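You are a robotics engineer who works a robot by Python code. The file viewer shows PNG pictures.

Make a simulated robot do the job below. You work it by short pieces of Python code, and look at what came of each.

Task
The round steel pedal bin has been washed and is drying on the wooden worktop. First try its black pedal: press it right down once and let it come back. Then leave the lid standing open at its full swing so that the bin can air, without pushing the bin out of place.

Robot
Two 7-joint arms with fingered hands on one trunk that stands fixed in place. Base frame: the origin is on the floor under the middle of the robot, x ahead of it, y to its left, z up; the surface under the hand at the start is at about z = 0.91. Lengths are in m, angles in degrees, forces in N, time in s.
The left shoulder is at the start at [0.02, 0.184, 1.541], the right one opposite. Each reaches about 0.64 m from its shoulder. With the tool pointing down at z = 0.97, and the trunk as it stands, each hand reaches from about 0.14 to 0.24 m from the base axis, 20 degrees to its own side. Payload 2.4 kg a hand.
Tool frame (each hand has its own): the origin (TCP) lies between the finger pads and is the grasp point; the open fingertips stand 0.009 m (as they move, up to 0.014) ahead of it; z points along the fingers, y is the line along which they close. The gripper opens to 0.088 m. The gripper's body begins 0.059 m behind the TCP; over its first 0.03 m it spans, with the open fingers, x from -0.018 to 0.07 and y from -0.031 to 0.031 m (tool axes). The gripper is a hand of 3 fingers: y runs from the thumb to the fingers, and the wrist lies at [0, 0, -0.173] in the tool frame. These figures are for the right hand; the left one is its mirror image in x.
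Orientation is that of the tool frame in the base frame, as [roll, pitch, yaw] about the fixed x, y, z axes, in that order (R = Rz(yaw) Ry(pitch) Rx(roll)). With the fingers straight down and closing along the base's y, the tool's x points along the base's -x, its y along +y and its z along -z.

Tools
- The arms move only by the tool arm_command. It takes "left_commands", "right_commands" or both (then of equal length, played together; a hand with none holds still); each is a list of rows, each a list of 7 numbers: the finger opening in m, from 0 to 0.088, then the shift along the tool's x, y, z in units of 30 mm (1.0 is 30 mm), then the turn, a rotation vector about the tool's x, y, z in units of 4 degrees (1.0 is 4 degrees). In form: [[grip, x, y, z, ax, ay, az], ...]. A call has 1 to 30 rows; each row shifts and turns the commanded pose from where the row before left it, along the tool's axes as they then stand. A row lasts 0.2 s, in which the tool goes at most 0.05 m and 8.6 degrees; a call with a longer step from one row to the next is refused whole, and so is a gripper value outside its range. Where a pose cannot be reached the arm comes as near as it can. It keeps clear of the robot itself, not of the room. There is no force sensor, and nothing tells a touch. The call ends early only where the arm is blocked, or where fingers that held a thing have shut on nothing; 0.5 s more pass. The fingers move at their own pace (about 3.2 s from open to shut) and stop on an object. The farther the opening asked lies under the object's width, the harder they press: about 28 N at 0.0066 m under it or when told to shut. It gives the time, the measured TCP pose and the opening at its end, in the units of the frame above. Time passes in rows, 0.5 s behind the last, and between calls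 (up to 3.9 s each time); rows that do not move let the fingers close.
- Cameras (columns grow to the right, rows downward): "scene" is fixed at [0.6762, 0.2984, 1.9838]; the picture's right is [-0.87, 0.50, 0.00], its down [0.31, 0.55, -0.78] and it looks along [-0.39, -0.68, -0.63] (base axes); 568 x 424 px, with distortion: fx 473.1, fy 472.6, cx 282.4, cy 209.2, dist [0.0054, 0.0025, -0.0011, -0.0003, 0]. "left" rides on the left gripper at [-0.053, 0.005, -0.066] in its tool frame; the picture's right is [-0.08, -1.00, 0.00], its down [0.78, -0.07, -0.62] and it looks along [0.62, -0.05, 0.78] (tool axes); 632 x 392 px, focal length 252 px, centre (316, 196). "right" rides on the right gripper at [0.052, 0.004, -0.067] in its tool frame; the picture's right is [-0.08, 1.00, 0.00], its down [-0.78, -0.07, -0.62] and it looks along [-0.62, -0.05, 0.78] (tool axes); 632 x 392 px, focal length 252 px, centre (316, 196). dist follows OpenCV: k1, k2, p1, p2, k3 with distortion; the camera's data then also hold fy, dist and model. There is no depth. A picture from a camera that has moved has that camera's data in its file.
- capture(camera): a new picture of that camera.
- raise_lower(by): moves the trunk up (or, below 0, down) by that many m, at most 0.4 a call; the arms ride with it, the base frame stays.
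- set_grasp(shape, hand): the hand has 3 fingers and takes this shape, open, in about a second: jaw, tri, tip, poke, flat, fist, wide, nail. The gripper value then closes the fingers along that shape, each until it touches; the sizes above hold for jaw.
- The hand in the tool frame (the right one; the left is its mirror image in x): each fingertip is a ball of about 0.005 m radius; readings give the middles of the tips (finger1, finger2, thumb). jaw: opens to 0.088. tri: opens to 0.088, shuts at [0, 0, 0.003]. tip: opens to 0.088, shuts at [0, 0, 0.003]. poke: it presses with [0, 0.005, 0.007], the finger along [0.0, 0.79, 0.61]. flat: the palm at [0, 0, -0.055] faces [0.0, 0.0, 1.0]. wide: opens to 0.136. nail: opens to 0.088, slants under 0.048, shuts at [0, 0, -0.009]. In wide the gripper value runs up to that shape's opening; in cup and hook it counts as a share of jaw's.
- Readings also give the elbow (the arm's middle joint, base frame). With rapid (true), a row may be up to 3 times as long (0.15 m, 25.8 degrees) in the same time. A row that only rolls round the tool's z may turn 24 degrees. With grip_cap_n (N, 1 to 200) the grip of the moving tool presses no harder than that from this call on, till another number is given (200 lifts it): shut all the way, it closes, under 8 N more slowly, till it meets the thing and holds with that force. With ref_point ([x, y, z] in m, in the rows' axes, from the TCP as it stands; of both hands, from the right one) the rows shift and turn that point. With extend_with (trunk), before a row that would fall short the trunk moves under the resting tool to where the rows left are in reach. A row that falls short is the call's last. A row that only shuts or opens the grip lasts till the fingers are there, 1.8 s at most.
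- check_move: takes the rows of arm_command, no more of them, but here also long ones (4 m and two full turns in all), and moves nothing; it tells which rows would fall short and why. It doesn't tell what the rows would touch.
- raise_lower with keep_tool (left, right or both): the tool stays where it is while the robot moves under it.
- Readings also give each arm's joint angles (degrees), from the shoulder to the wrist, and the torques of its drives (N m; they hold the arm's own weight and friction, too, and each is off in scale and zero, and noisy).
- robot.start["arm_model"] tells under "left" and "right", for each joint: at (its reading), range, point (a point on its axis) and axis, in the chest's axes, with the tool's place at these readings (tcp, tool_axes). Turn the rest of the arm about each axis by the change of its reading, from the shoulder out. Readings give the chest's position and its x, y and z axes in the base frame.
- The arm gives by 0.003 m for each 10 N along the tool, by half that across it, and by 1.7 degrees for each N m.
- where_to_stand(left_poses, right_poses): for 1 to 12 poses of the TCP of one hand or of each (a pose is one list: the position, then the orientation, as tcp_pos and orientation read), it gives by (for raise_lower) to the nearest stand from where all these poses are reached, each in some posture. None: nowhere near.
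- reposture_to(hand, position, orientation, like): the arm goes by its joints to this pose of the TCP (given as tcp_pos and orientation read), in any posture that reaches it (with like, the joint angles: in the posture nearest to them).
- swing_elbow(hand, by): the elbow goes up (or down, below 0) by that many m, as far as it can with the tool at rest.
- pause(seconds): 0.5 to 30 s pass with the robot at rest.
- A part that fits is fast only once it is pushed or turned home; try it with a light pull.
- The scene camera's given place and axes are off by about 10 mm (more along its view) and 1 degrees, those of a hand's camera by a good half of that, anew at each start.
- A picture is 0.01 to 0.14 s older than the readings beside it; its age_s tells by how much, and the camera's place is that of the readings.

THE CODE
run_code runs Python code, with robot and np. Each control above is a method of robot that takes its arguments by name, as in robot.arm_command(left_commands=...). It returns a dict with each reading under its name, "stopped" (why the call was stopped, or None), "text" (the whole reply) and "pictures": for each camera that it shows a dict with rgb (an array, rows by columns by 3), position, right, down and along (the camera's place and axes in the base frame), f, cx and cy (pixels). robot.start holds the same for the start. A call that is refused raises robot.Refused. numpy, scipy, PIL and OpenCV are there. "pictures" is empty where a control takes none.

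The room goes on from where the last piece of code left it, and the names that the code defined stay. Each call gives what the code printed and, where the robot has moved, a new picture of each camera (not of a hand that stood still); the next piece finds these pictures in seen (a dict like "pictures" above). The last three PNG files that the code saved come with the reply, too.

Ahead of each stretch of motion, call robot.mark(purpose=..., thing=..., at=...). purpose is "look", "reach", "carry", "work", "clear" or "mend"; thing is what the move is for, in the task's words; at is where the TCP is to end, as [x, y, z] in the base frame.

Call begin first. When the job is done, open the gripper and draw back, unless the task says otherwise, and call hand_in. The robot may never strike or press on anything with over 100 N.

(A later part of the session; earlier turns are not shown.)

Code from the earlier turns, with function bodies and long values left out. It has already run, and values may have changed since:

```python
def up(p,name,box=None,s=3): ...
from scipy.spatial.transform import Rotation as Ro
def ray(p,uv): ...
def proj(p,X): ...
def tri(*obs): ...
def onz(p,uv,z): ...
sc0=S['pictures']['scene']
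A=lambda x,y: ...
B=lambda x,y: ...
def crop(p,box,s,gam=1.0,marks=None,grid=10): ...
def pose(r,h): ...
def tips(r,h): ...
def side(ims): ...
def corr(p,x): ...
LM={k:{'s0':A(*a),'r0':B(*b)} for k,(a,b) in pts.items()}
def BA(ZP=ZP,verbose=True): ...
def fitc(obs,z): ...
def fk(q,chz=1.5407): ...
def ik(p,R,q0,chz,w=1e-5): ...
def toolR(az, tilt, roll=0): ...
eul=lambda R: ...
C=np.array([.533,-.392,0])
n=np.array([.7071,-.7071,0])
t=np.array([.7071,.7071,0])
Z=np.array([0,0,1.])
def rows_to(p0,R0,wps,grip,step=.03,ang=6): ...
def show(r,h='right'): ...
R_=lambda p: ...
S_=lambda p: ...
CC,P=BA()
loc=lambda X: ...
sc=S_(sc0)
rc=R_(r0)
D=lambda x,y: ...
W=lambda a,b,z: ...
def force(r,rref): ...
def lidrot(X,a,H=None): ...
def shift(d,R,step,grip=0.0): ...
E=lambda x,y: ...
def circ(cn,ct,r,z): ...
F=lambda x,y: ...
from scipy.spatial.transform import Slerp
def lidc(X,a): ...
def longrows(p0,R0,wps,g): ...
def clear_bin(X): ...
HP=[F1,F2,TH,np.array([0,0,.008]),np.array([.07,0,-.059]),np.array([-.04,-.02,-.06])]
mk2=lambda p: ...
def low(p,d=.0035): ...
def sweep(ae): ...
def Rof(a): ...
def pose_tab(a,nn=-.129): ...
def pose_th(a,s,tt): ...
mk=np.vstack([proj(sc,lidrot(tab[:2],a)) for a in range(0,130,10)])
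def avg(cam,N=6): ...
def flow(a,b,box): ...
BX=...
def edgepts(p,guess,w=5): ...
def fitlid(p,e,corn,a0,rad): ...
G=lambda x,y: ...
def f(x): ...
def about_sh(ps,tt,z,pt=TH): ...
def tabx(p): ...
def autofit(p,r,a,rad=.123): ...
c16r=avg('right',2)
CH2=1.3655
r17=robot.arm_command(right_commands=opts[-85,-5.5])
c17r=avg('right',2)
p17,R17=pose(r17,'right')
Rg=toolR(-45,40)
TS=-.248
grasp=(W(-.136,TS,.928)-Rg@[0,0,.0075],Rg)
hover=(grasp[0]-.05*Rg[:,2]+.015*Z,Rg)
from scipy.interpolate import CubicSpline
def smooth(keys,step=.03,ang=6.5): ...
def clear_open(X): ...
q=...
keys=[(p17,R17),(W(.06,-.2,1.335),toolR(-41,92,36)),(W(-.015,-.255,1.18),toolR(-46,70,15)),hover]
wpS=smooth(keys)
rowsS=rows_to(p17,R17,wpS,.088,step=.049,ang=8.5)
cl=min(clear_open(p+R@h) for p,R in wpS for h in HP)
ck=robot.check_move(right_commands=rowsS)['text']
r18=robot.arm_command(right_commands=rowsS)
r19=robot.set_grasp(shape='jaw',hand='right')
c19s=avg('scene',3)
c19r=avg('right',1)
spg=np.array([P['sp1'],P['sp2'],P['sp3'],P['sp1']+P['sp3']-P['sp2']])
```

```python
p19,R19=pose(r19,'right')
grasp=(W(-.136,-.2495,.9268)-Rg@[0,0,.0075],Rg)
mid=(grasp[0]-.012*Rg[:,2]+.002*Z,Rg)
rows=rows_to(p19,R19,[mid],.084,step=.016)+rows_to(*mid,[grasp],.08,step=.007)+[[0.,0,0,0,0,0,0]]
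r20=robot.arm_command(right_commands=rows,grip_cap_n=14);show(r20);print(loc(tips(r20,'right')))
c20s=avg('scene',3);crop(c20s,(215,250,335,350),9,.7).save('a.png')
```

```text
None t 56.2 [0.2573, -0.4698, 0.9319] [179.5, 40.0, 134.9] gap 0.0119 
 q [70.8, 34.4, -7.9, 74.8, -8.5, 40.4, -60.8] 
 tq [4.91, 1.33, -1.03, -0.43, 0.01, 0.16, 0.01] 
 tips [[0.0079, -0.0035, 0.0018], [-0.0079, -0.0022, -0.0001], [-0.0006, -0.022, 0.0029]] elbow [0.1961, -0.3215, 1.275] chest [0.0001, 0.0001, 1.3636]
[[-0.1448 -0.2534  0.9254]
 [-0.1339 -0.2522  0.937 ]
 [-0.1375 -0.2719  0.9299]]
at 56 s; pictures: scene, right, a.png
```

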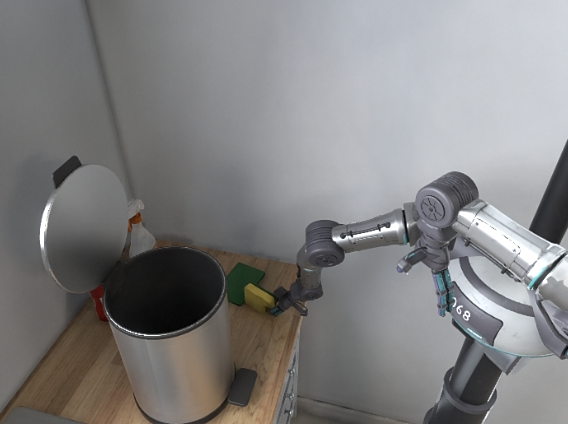

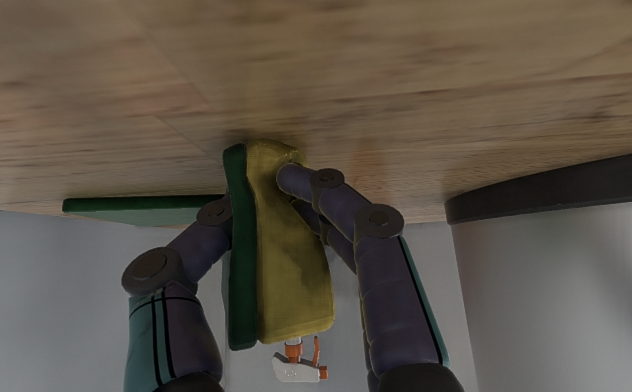

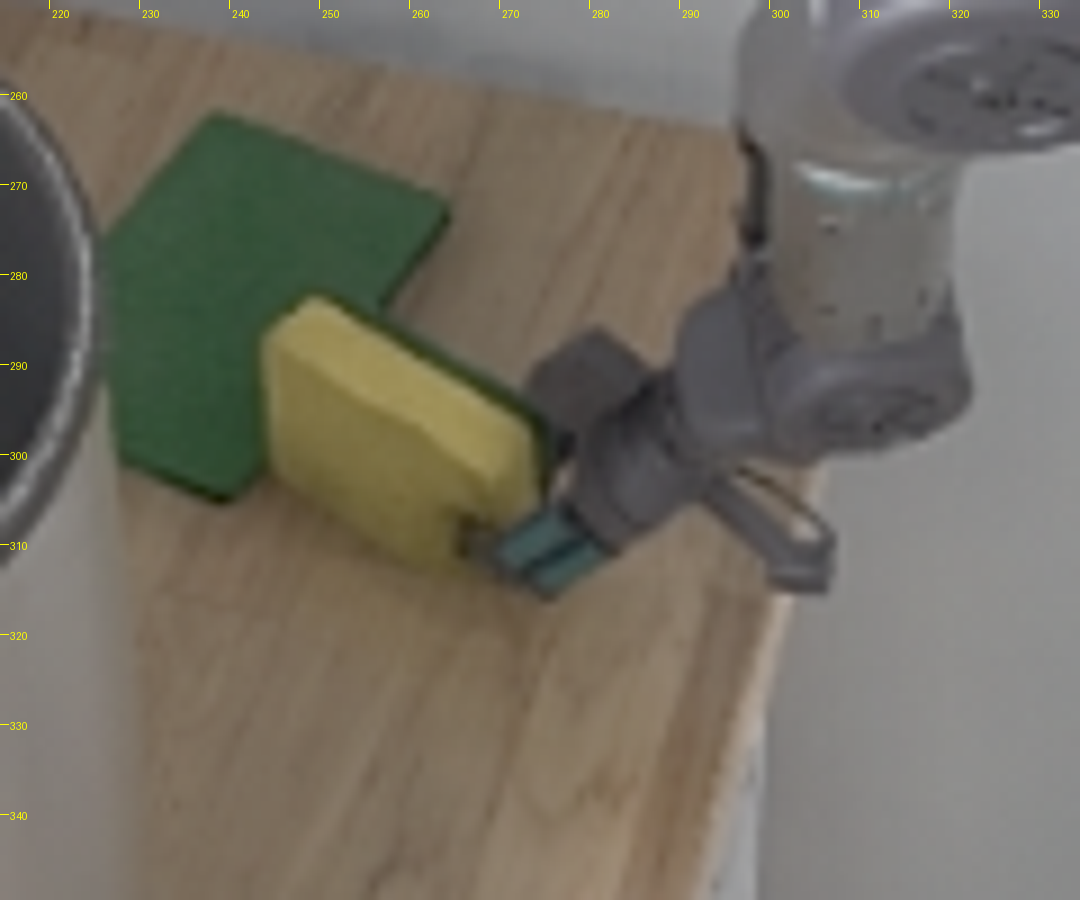

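```python
c20r=seen['right'];p20,R20=pose(r20,'right')
def ont(p,uv,tt):
    o,d=ray(p,uv);return o+d*((tt-(o-C)@t)/(d@t))
K_=lambda x,y:(215+x/9-.5,250+y/9-.5)
for q in [(262,340),(275,475),(430,580),(485,478)]:
    X=ont(sc,K_(*q),-.245);print(loc(X),R20.T@(X-p20))
Rl=toolR(-34,65)
prep=(W(.025,-.09,1.362),Rl)
keys=[(p20,R20),(p20+.05*Z-.008*n,R20),(W(-.085,-.245,1.2),toolR(-45,56)),(W(-.03,-.185,1.34),toolR(-40,63)),prep]
wpL=smooth(keys,.032);rowsL=rows_to(p20,R20,wpL,0.,step=.049,ang=8.5)
SP=[np.array([-.048,0,.06]),np.array([-.085,.005,0])]
cl=min(clear_open(p+R@h) for p,R in wpL[3:] for h in HP+SP);ck=robot.check_move(right_commands=rowsL+rows_to(*prep,[(prep[0]+.07*n,Rl)],0.))['text'];print(cl,len(rowsL),ck)
assert cl>.025 and 'every row is in reach' in ck
robot.mark(purpose='carry',thing='sponge, to reach the bin lid with',at=[float(v) for v in prep[0]])
r21=robot.arm_command(right_commands=rowsL);show(r21);print(loc(pose(r21,'right')[0]))
c21s=avg('scene',3);print(tabx(c21s));crop(c21s,(30,145,230,305),6,.7,mk,10).save('a.png')
```

```text
[-0.0688 -0.245   1.0121] [-0.106   0.0052 -0.0157]
[-0.0698 -0.245   0.9506] [-0.0657  0.0048  0.0308]
[-0.1191 -0.245   0.9151] [-0.0052  0.0048  0.0263]
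[-0.138  -0.245   0.9693] [-0.0255  0.0052 -0.0274]
0.06344186375526611 19 right hand would fall short: row 22 (row 22: the arm is stretched; short by 0.006 m and 0.0 degrees; the last pose is in reach with the trunk moved by 0.05 m; with extend_with the robot looks for a place from which the rows are in reach)
right fingertips at the last pose, as now bent (base frame): [[0.535, -0.526, 1.354], [0.541, -0.528, 1.369], [0.527, -0.543, 1.361]]
Traceback (most recent call last):
  File "code39", line 14, in <module>
    assert cl>.025 and 'every row is in reach' in ck
           ^^^^^^^^^^^^^^^^^^^^^^^^^^^^^^^^^^^^^^^^^
AssertionError
at 56 s; pictures: scene
```

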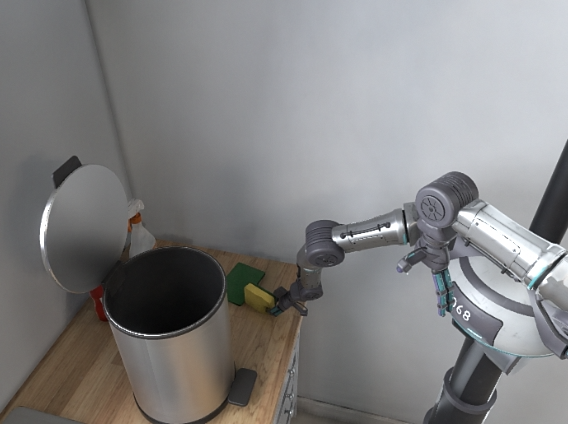

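```python
Rl=toolR(-37,68)
SP=[np.array([-.066,.005,.031]),np.array([-.066,-.025,.031]),np.array([-.106,.005,-.016]),np.array([.01,.005,.03])]
prep=(W(.055,-.096,1.333),Rl);print([loc(prep[0]+Rl@h) for h in SP])
keys=[(p20,R20),(p20+.05*Z-.008*n,R20),(W(-.075,-.245,1.2),toolR(-45,57)),(W(-.01,-.19,1.325),toolR(-41,65)),prep]
wpL=smooth(keys,.032);rowsL=rows_to(p20,R20,wpL,0.,step=.049,ang=8.5)
cl=min(clear_open(p+R@h) for p,R in wpL[3:] for h in HP+SP);ck=robot.check_move(right_commands=rowsL+rows_to(*prep,[(prep[0]+.042*n,Rl)],0.))['text'];print(cl,len(rowsL),ck)
assert cl>.025 and 'every row is in reach' in ck
robot.mark(purpose='carry',thing='sponge, to reach the bin lid with',at=[float(v) for v in prep[0]])
r21=robot.arm_command(right_commands=rowsL);show(r21);print(loc(pose(r21,'right')[0]))
c21s=avg('scene',3);print(tabx(c21s));crop(c21s,(30,145,230,305),6,.7,mk,10).save('a.png')
```

```text
[array([ 0.1072, -0.0836,  1.3826]), array([ 0.1114, -0.1133,  1.3826]), array([ 0.0789, -0.0876,  1.4373]), array([ 0.0781, -0.0877,  1.3125])]
0.033198919191863796 19 every row is in reach
right fingertips at the last pose, as now bent (base frame): [[0.532, -0.532, 1.325], [0.537, -0.533, 1.341], [0.524, -0.548, 1.333]]
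None t 60.6 [0.5061, -0.4991, 1.3334] [-179.8, 68.0, 143.0] gap 0.0096 
 q [125.1, 17.9, -32.0, 62.5, -20.4, 5.8, -52.8] 
 tq [7.8, -2.41, -0.97, -1.86, -0.06, 0.32, 0.0] 
 tips [[0.0079, -0.0035, 0.0018], [-0.0084, -0.0028, 0.0027], [0.0003, -0.0219, 0.0023]] elbow [0.2171, -0.2757, 1.4741] chest [-0.0, 0.0002, 1.364]
[ 0.0567 -0.0948  1.3334]
65.41061794997547
at 61 s; pictures: scene, right, a.png
```

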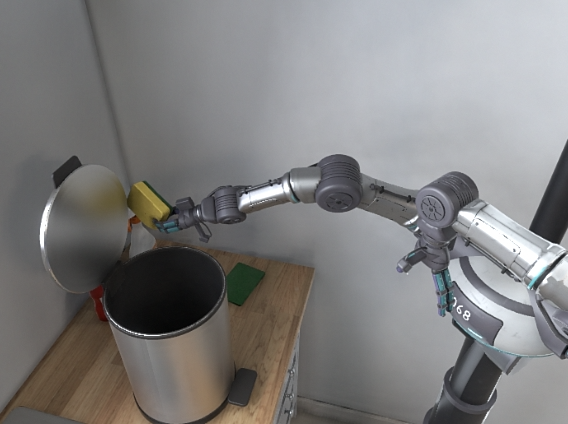

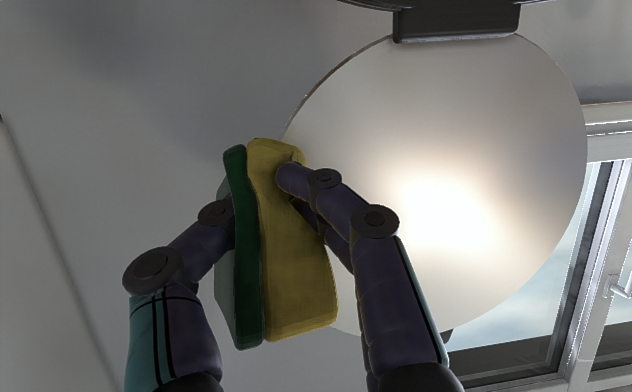

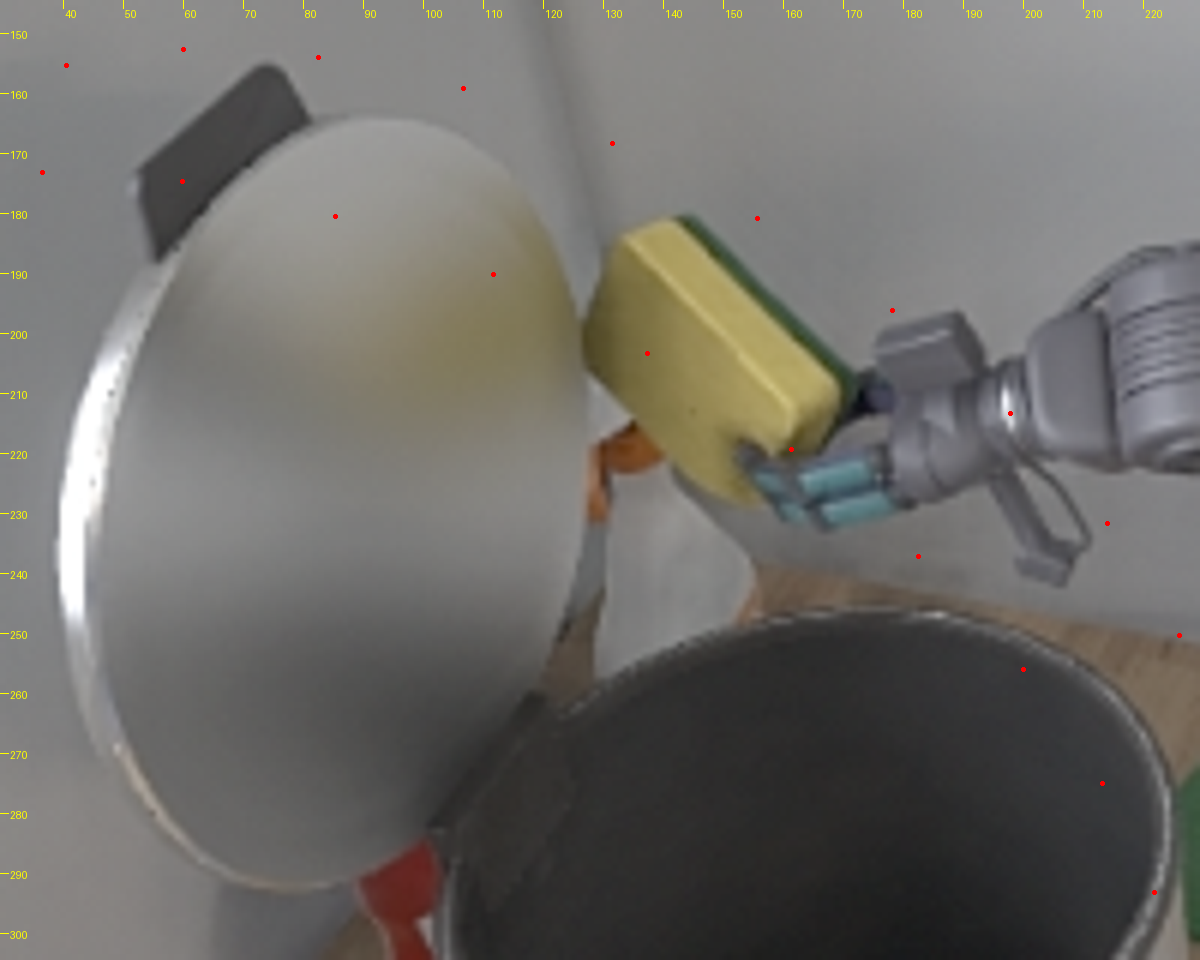

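```python
c21r=avg('right',3);p21,R21=pose(r21,'right')
for tt in (-.08,-.09,-.1):
    X=ont(sc,(126.5,203.5),tt);print(loc(X),R21.T@(X-p21),proj(R_(c21r),X))
for a,b in [((162,213),(339,320)),((143,180),(214,298)),((173,208),(238,350))]:
    X,e=tri((sc,a),(R_(c21r),b));print(loc(X),R21.T@(X-p21),e)
for tt in (-.11,-.12,-.13): print(loc(ont(R_(c21r),(217,190),tt)))
crop(c21r,(180,120,400,370),5,.6,None,20).save('a.png')
```

```text
[ 0.106  -0.08    1.3903] [-0.0718  0.0078  0.0258] [[332.4878 261.0219]]
[ 0.1135 -0.09    1.3813] [-0.0657 -0.0031  0.0348] [[313.5706 243.7952]]
[ 0.1211 -0.1     1.3723] [-0.0597 -0.014   0.0439] [[295.5282 227.3652]]
[ 0.0372 -0.09    1.37  ] [-0.027   0.0073 -0.031 ] [0.0017, 0.0017]
[ 0.1028 -0.1503  1.4019] [-0.0777 -0.0614  0.0097] [0.0008, 0.0008]
[ 0.0268 -0.1183  1.3643] [-0.0163 -0.0193 -0.042 ] [0.0011, 0.0011]
[ 0.0113 -0.11    1.3165]
[ 0.0446 -0.12    1.3246]
[ 0.0779 -0.13    1.3326]
at 61 s; pictures: a.png
```

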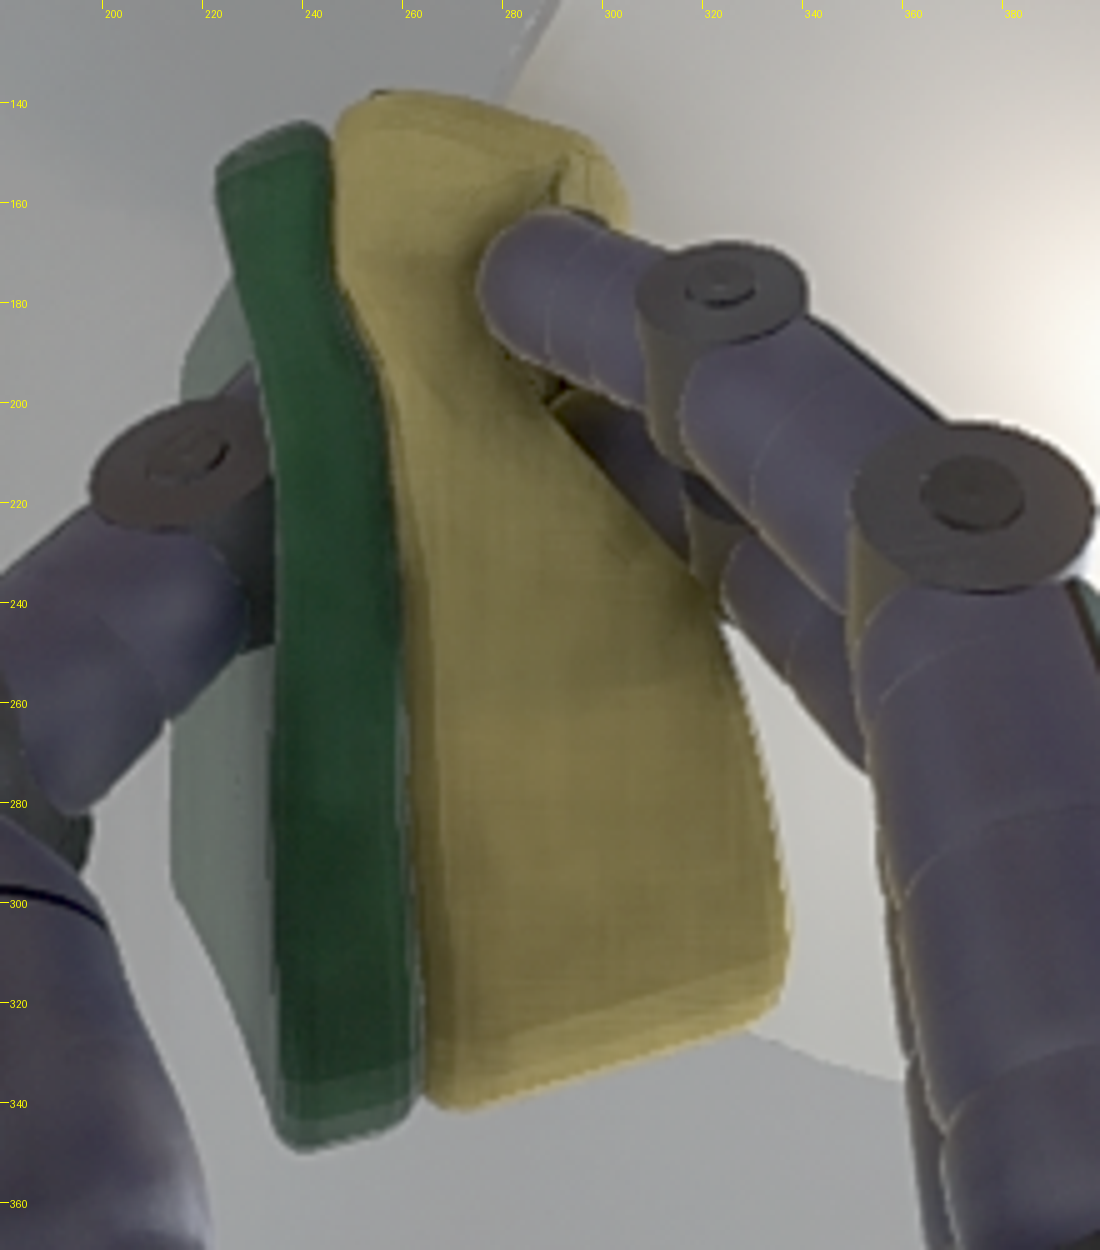

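```python
Rl2=toolR(-29,68)
wps=[(W(.046,-.094,1.335),toolR(-36,68)),(W(.038,-.083,1.338),toolR(-32.5,68)),(W(.039,-.071,1.34),Rl2)]+[(W(a,-.07,1.34),Rl2) for a in (.045,.05,.054,.058)]
rows=rows_to(p21,R21,wps,0.,step=.03)
ck=robot.check_move(right_commands=rows)['text'];print(ck)
assert 'every row is in reach' in ck
robot.mark(purpose='work',thing='bin lid',at=[float(v) for v in wps[-1][0]])
r22=robot.arm_command(right_commands=rows);show(r22);print(loc(pose(r22,'right')[0]))
c22s=avg('scene',4);c22r=avg('right',2);print(tabx(c22s));crop(c22s,(10,145,210,305),6,.7,mk,10).save('a.png')
for k in ['rim','pedal','base']: print(k,flow(c21s,c22s,BX[k]))
side([crop(c,(180,120,400,370),3,.6,None,20) for c in (c21r,c22r)]).save('b.png')
```

```text
every row is in reach
right fingertips at the last pose, as now bent (base frame): [[0.521, -0.486, 1.332], [0.527, -0.488, 1.347], [0.516, -0.502, 1.339]]
None t 62.4 [0.5249, -0.4815, 1.3403] [-179.6, 67.6, 151.4] gap 0.0095 
 q [127.8, 25.8, -17.9, 58.1, -33.6, 2.8, -57.8] 
 tq [6.99, -2.23, -0.28, -2.34, -0.03, 0.31, 0.0] 
 tips [[0.0079, -0.0035, 0.0018], [-0.0084, -0.0028, 0.0027], [0.0003, -0.0219, 0.0023]] elbow [0.2038, -0.2935, 1.4742] chest [-0.0, 0.0002, 1.364]
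[ 0.0576 -0.069   1.3403]
65.419754601227
rim (array([-0.,  0.], dtype=float32), 1.0)
pedal (array([-0., -0.], dtype=float32), 1.0)
base (array([ 0.01, -0.  ], dtype=float32), 1.0)
at 62 s; pictures: scene, right, a.png, b.png
```

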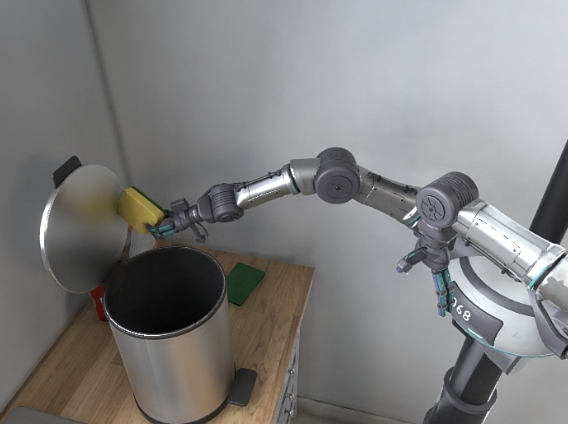

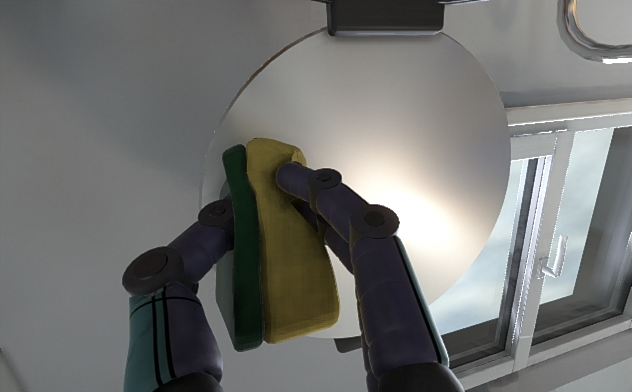

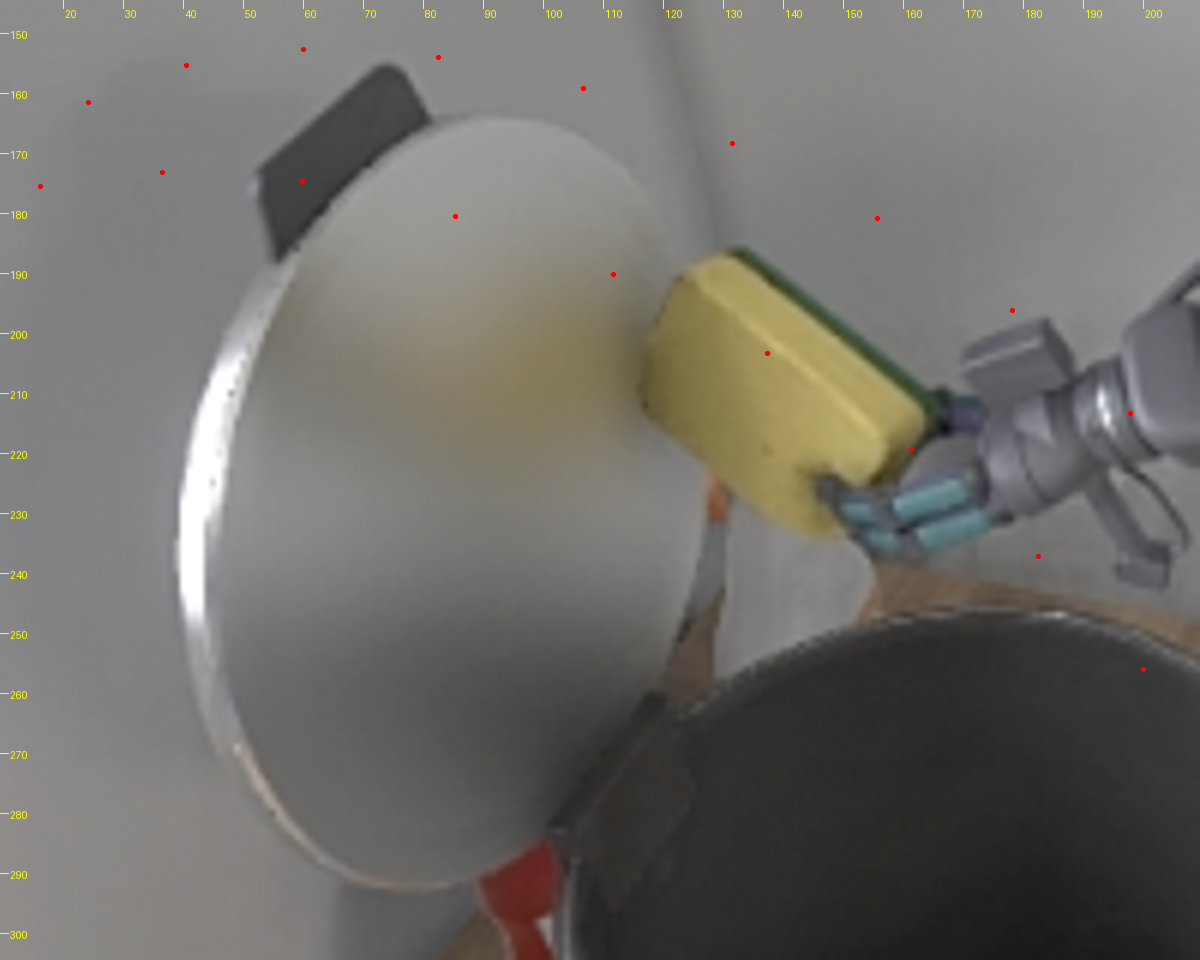

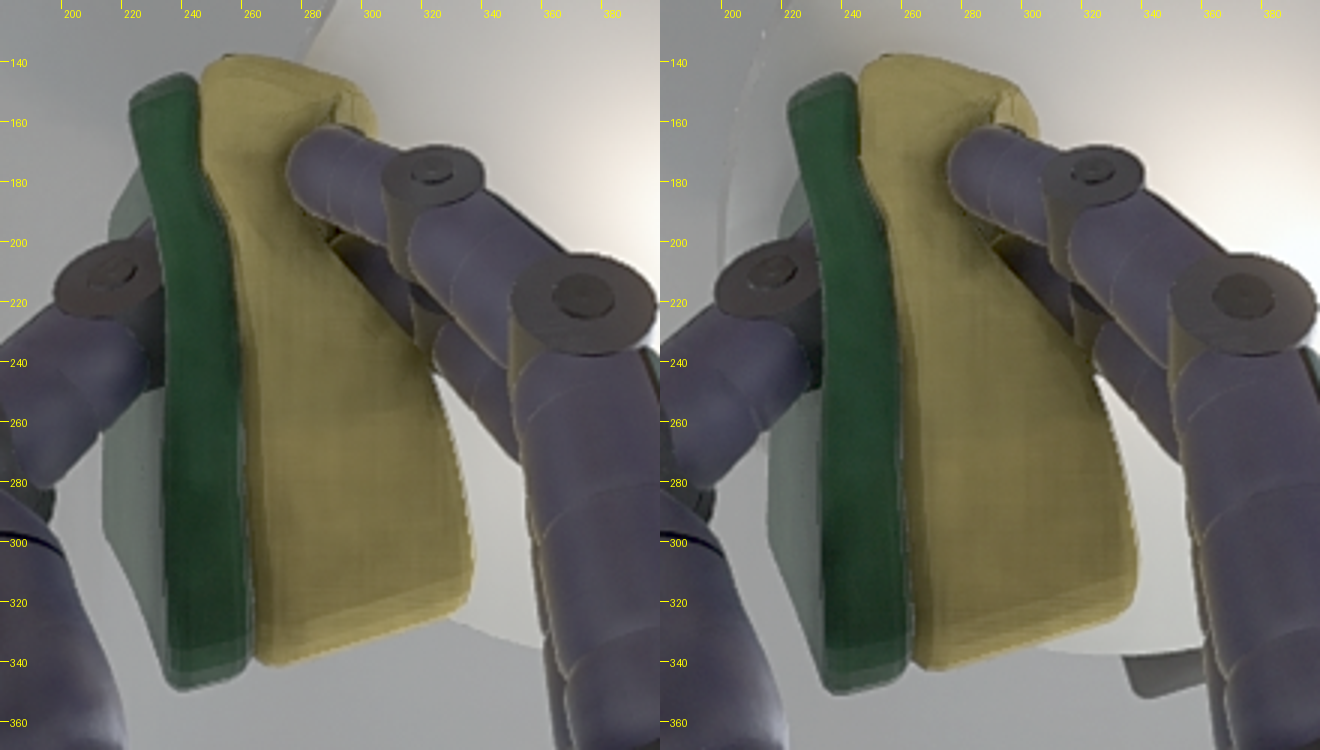

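```python
robot.mark(purpose='work',thing='bin lid',at=[float(v) for v in W(.065,-.07,1.34)])
r23=robot.arm_command(right_commands=shift(.007*n,Rl2,.0025));show(r23);print(loc(pose(r23,'right')[0]))
c23s=avg('scene',4);c23r=avg('right',2);print(tabx(c23s))
for k in ['rim','pedal','base']: print(k,flow(c21s,c23s,BX[k]))
side([crop(c,(95,170,185,250),8,.7) for c in (c22s,c23s)]).save('a.png')
side([crop(c,(180,120,400,370),3,.6,None,20) for c in (c22r,c23r)]).save('b.png')
```

```text
None t 63.5 [0.5289, -0.4878, 1.3409] [-179.7, 67.7, 151.2] gap 0.0095 
 q [125.7, 28.5, -13.4, 53.1, -35.8, -0.3, -59.4] 
 tq [7.11, -1.8, -0.08, -2.88, -0.09, 0.29, -0.01] 
 tips [[0.0086, -0.0036, 0.0027], [-0.008, -0.0023, 0.0019], [0.0003, -0.0219, 0.0023]] elbow [0.2037, -0.3044, 1.4663] chest [-0.0001, 0.0004, 1.364]
[ 0.0648 -0.0706  1.3409]
65.4131714495953
rim (array([ 0.01, -0.01], dtype=float32), 1.0)
pedal (array([0.01, 0.  ], dtype=float32), 1.0)
base (array([0.01, 0.01], dtype=float32), 1.0)
at 63 s; pictures: scene, right, a.png, b.png
```

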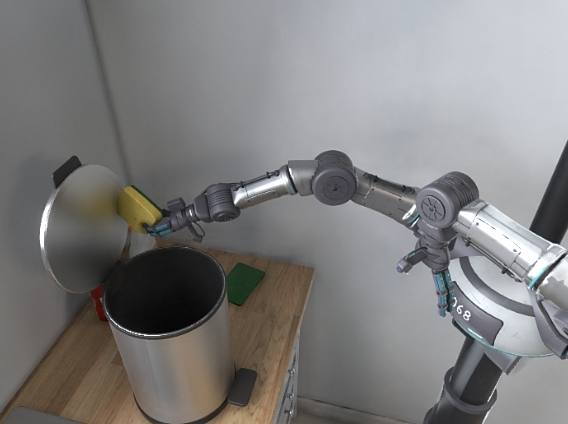

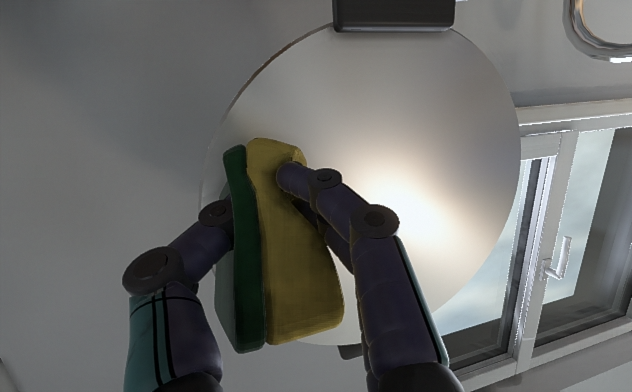

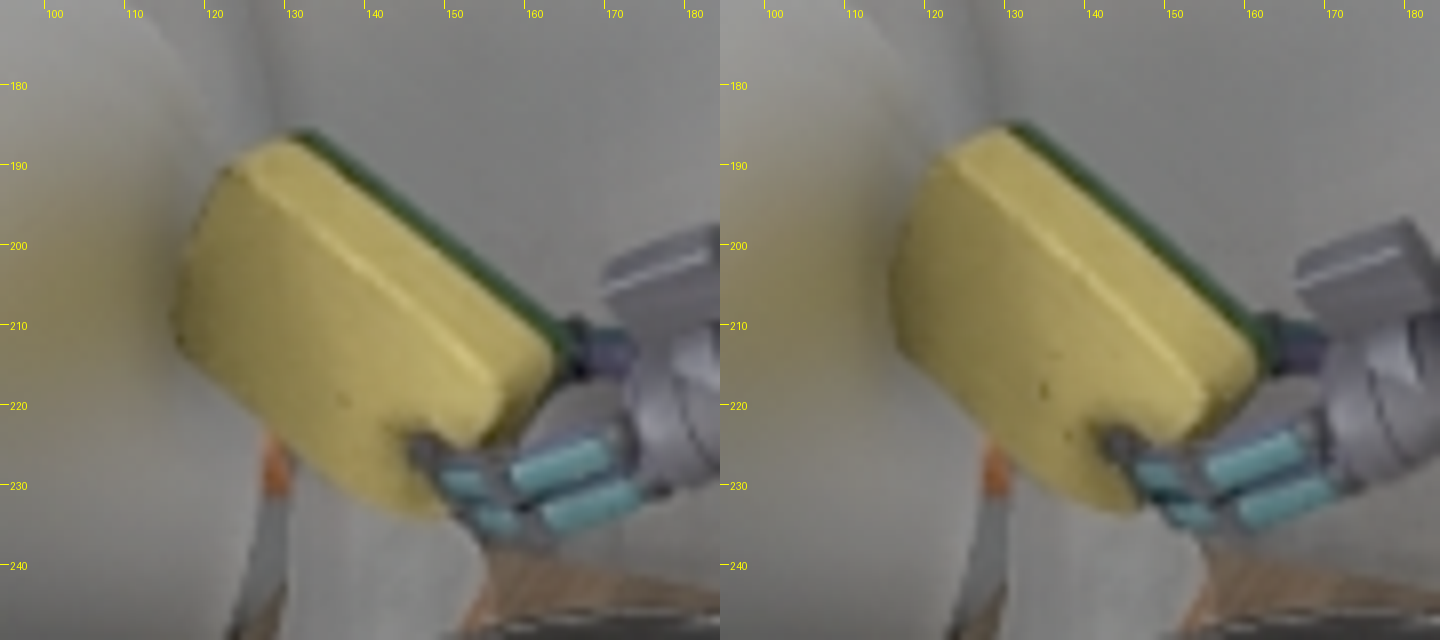

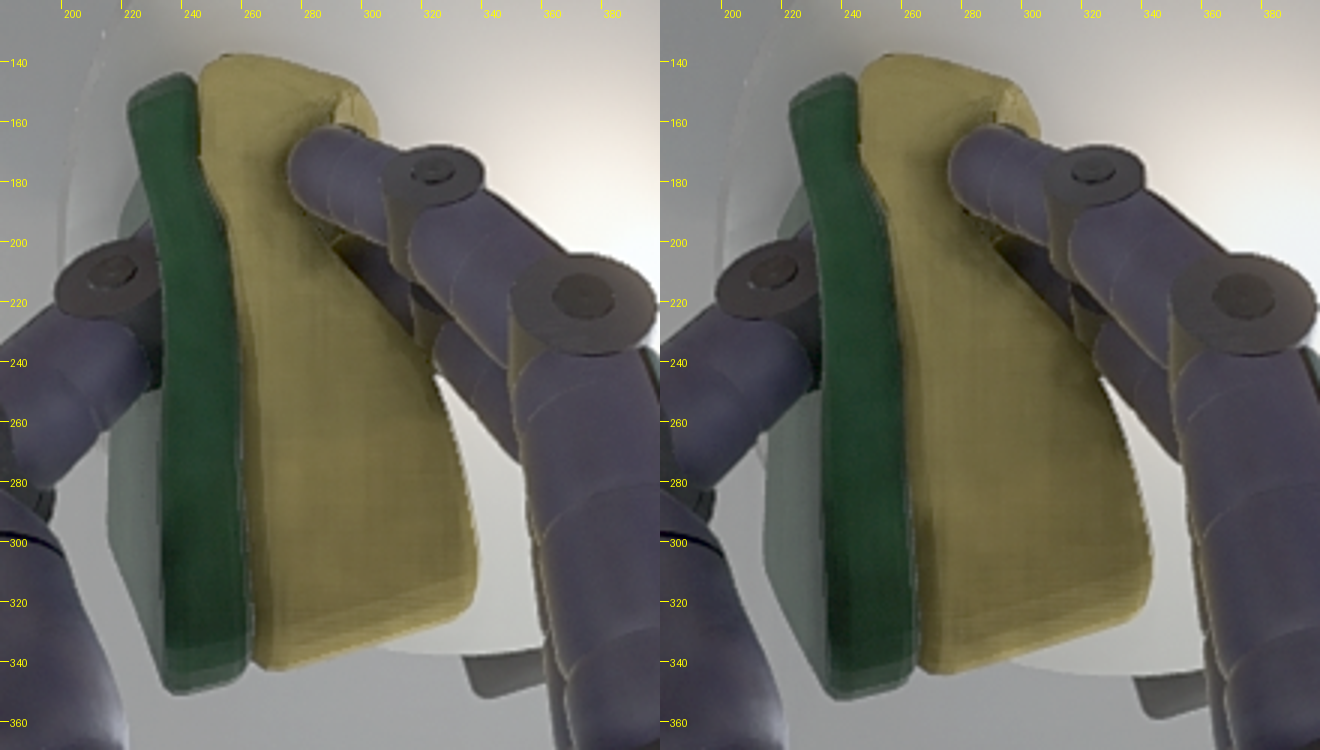

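```python
robot.mark(purpose='work',thing='bin lid',at=[float(v) for v in W(.073,-.071,1.343)])
r24=robot.arm_command(right_commands=shift(.008*n+.002*Z-.001*t,Rl2,.003));show(r24);print(loc(pose(r24,'right')[0]))
c24s=avg('scene',4);c24r=avg('right',2);print(tabx(c24s))
for k in ['rim','pedal','base']: print(k,flow(c21s,c24s,BX[k]))
side([crop(c,(95,170,185,250),8,.7) for c in (c22s,c24s)]).save('a.png')
side([crop(c,(180,120,400,370),3,.6,None,20) for c in (c22r,c24r)]).save('b.png')
```

```text
None t 64.3 [0.5331, -0.493, 1.3426] [-179.7, 67.7, 151.2] gap 0.0097 
 q [123.6, 31.5, -7.4, 47.8, -38.0, -3.9, -62.3] 
 tq [7.17, -1.54, 0.03, -3.09, -0.16, 0.34, -0.01] 
 tips [[0.0086, -0.0036, 0.0027], [-0.008, -0.0023, 0.0019], [0.0003, -0.0219, 0.0023]] elbow [0.2043, -0.3131, 1.454] chest [-0.0002, 0.0006, 1.364]
[ 0.0715 -0.0713  1.3426]
65.40333660451422
rim (array([ 0.02, -0.  ], dtype=float32), 1.0)
pedal (array([-0.01,  0.  ], dtype=float32), 1.0)
base (array([-0.02, -0.  ], dtype=float32), 1.0)
at 64 s; pictures: scene, right, a.png, b.png
```

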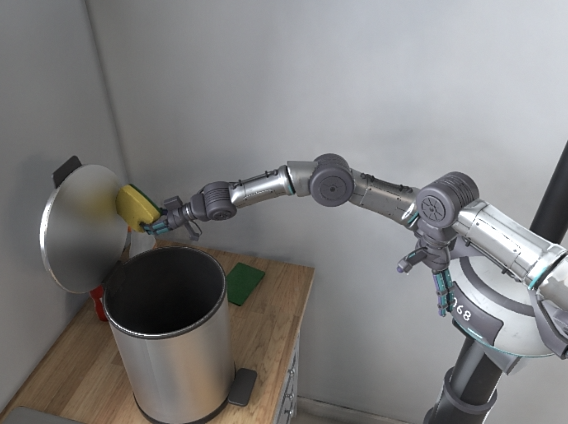

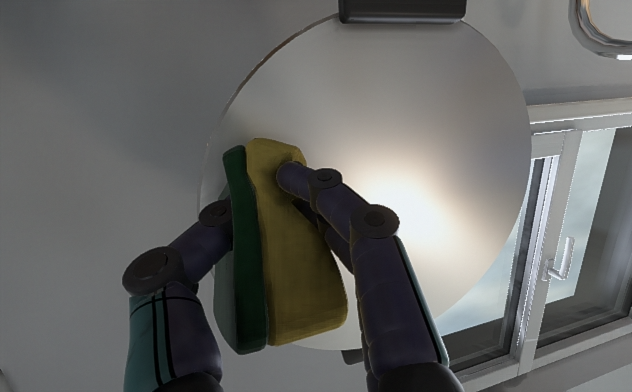

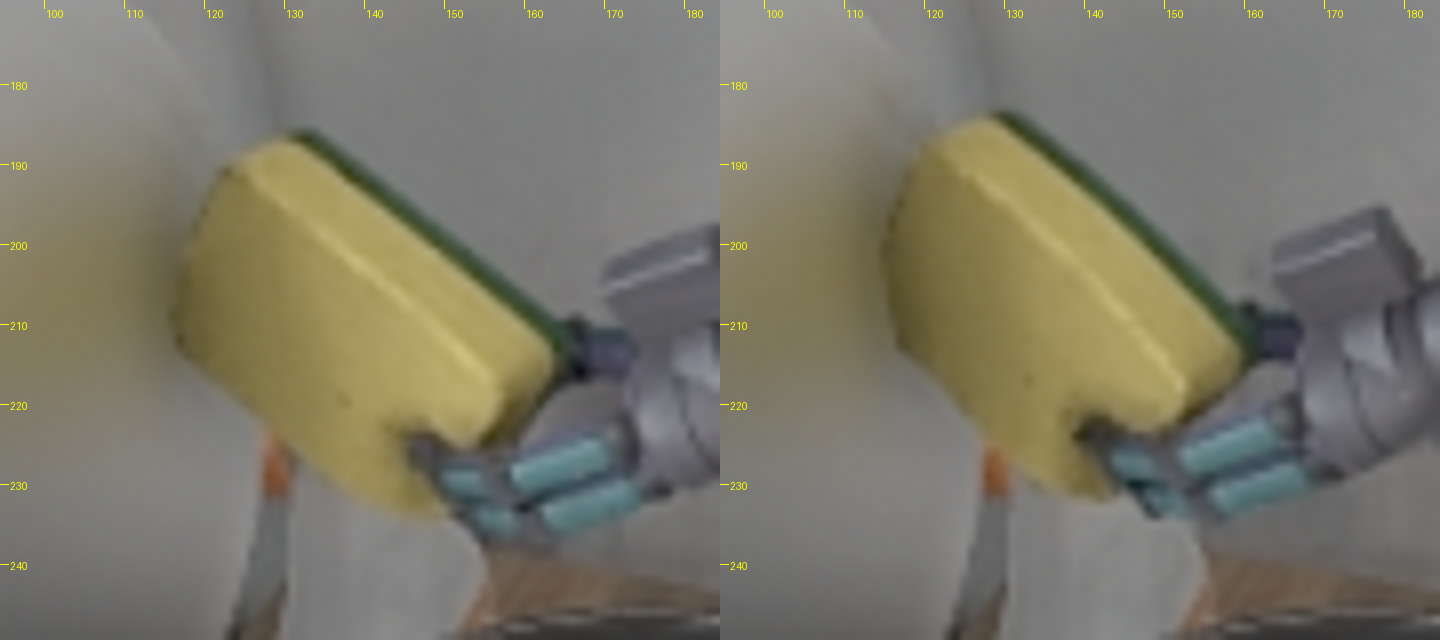

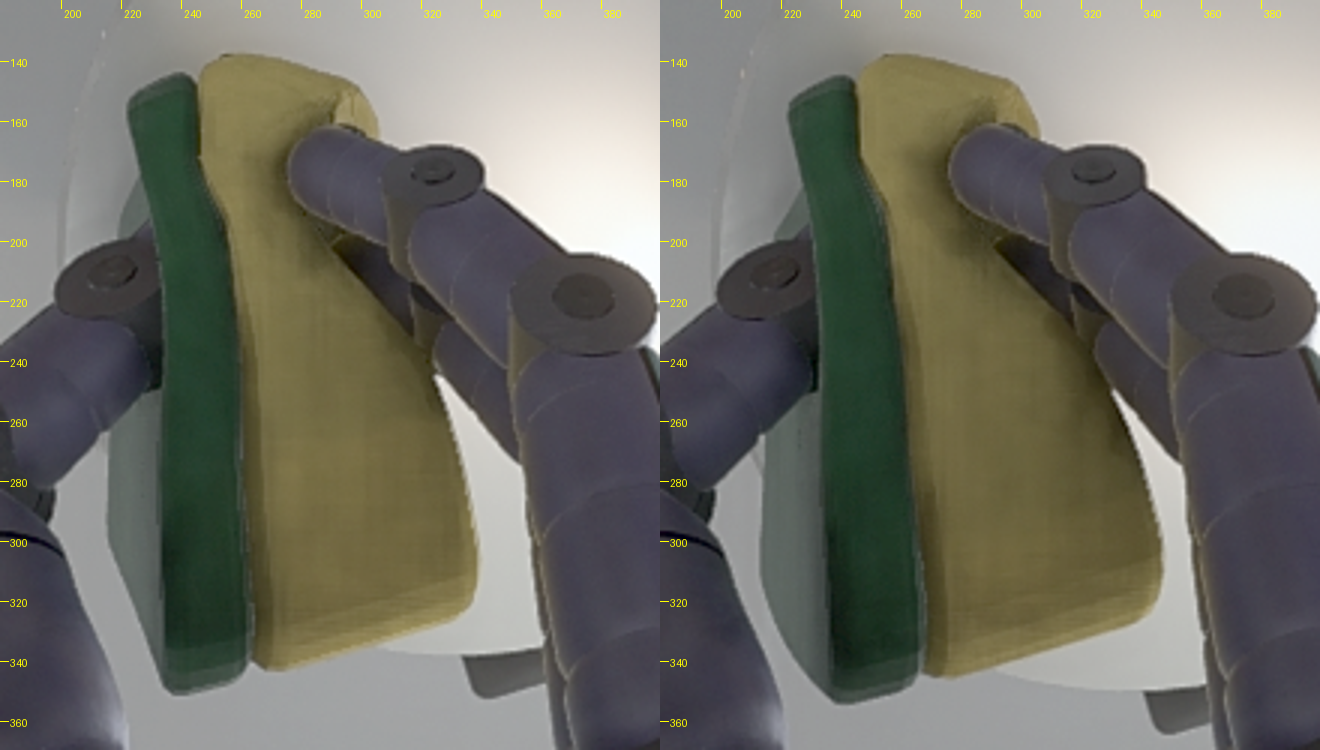

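```python
def frameLG(L,G):
    L=np.array(L,float);L/=np.linalg.norm(L);G=np.array(G,float);G-=L*(G@L);G/=np.linalg.norm(G);return np.stack([L,G,np.cross(L,G)],1)
phi=np.radians(40)
Rput=frameLG(n,np.cos(phi)*Z-np.sin(phi)*t)@frameLG([-.677,-.464,.571],[.35,-.866,-.358]).T
SP=[np.array(v) for v in [(-.048,-.036,.062),(.015,.006,.012),(-.0777,-.0614,.0097),(-.088,-.035,.021),(-.037,-.063,.051)]]
put=(W(-.076,-.279,.911)-Rput@SP[0],Rput);print(loc(put[0]),[loc(put[0]+Rput@h) for h in SP],loc(put[0]-.173*Rput[:,2]))
p24,R24=pose(r24,'right');s3=Slerp([0,1],Ro.from_matrix([R24,Rput]));rr=lambda u:s3(u).as_matrix()
keys=[(p24,R24),(W(.035,-.08,1.345),rr(.02)),(W(-.03,-.19,1.33),rr(.22)),(W(-.09,-.25,1.19),rr(.6)),(put[0]+.03*Z,Rput)]
wpB=smooth(keys,.03);rowsB=rows_to(p24,R24,wpB,0.,step=.049,ang=8.5)
cl=min(clear_open(p+R@h) for p,R in wpB[:-3] for h in HP+SP);cw=min(clear_open(p-.173*R[:,2]) for p,R in wpB)
ck=robot.check_move(right_commands=rowsB+shift(-.03*Z,Rput,.03))['text'];print(cl,cw,len(rowsB),ck)
assert cl>.025 and cw>.09 and 'every row is in reach' in ck
robot.mark(purpose='carry',thing='sponge, back to its place',at=[float(v) for v in put[0]])
r25=robot.arm_command(right_commands=rowsB);show(r25);p25,R25=pose(r25,'right');print(loc(p25))
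c25s=avg('scene',4);c25r=avg('right',2);print(tabx(c25s))
crop(c25s,(215,250,335,350),9,.7,proj(sc,np.array([p25+R25@h for h in SP]))).save('a.png')
side([crop(c,(180,120,400,370),3,.6,None,20) for c in (c21r,c25r)]).save('b.png')
```

```text
[-0.1606 -0.2694  0.9249] [array([-0.076, -0.279,  0.911]), array([-0.1667, -0.2808,  0.9095]), array([-0.074 , -0.2543,  0.9714]), array([-0.0728, -0.2351,  0.9477]), array([-0.0772, -0.2991,  0.9347])] [-0.2594 -0.2075  1.0527]
0.04463854711755855 0.15584396784648544 21 every row is in reach
right fingertips at the last pose, as now bent (base frame): [[0.224, -0.477, 0.922], [0.239, -0.474, 0.924], [0.23, -0.489, 0.935]]
None t 68.9 [0.2301, -0.47, 0.9517] [-138.6, 10.5, -178.2] gap 0.0097 
 q [65.1, 3.6, -39.8, 81.5, 14.9, 21.9, -85.9] 
 tq [5.2, 0.86, -2.13, 0.27, 0.11, 0.09, 0.05] 
 tips [[0.0086, -0.0036, 0.0027], [-0.008, -0.0023, 0.0019], [0.0003, -0.0219, 0.0023]] elbow [0.2268, -0.2153, 1.2498] chest [0.0001, -0.0, 1.3685]
[-0.159  -0.2693  0.9517]
65.40581666462143
at 69 s; pictures: scene, right, a.png, b.png
```

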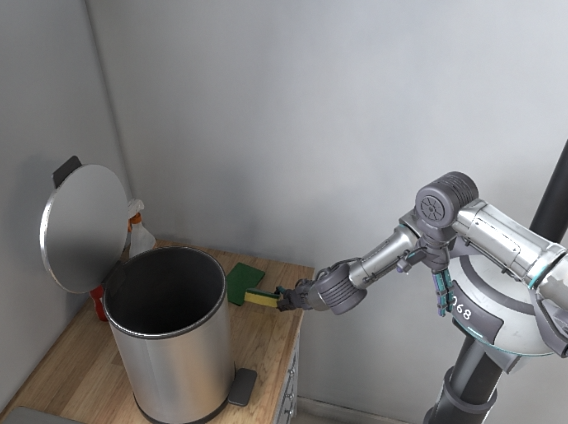

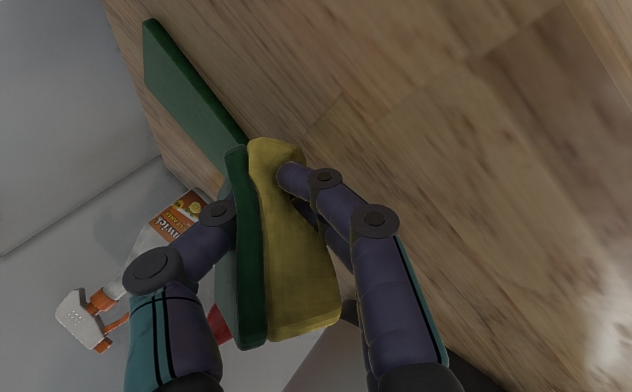

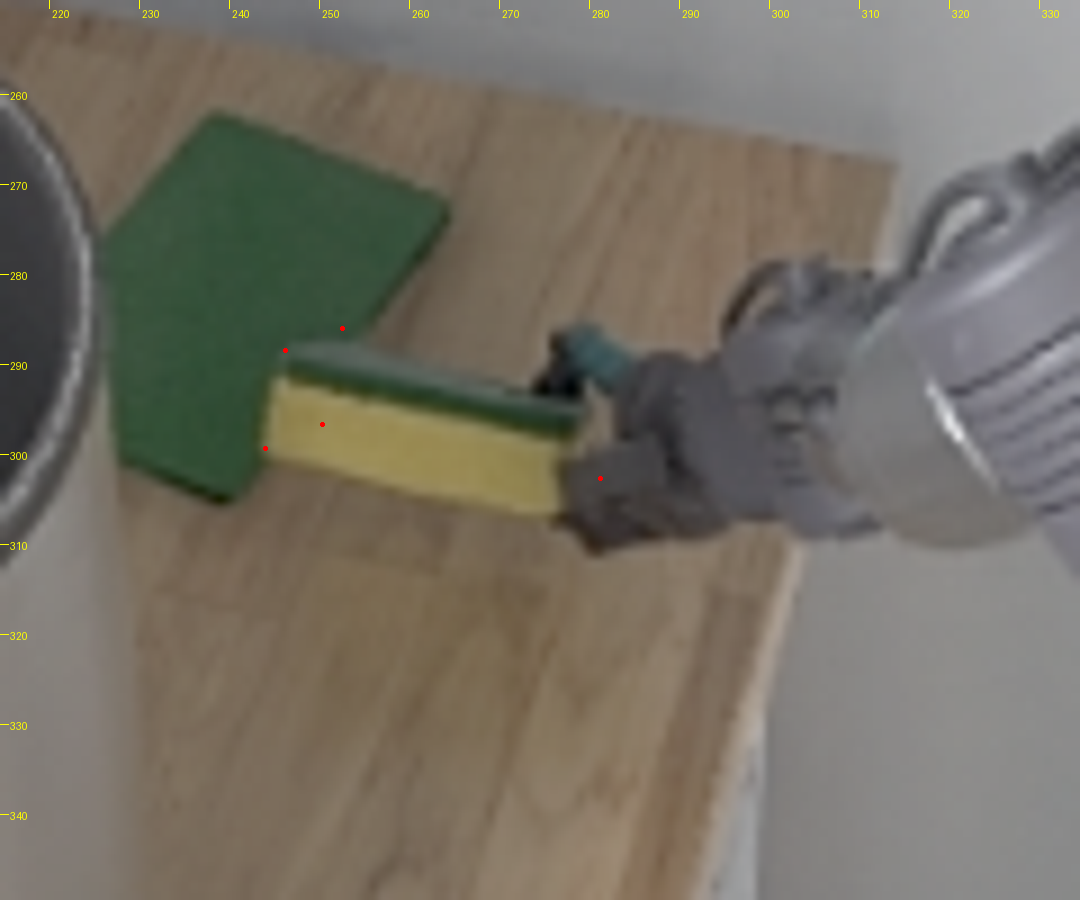

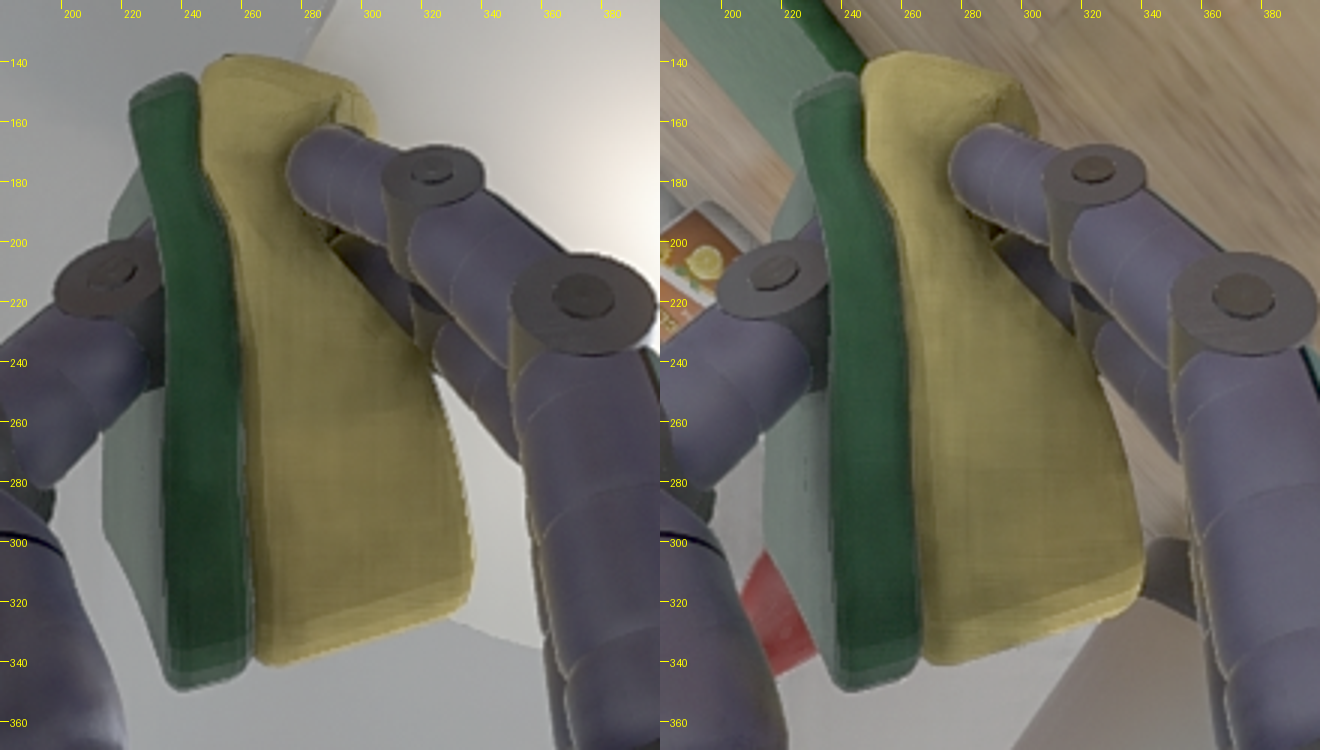

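```python
rows=shift(-.0225*Z,R25,.006)+shift(.017*Z-.01*n,R25,.0029,.044)+shift(-.024*n+.005*Z,R25,.0065,.044)
r26=robot.arm_command(right_commands=rows);show(r26);print(loc(tips(r26,'right')))
c26s=avg('scene',4)
side([crop(c,(220,255,310,340),8,.7) for c in (sc0,c26s)]).save('a.png')
```

```text
None t 72.3 [0.2077, -0.4461, 0.9519] [-138.6, 10.5, -178.2] gap 0.0451 
 q [65.8, -0.8, -38.0, 90.8, 18.3, 28.3, -86.4] 
 tq [4.84, 0.61, -1.89, 0.55, 0.11, -0.04, -0.02] 
 tips [[0.0079, 0.0279, 0.0033], [-0.0082, 0.0276, 0.0028], [-0.0009, -0.0289, 0.0032]] elbow [0.2285, -0.1988, 1.2527] chest [0.0002, -0.0002, 1.3658]
[[-0.2081 -0.2583  0.9299]
 [-0.1974 -0.2468  0.9334]
 [-0.1759 -0.2861  0.9685]]
at 72 s; pictures: scene, right, a.png
```

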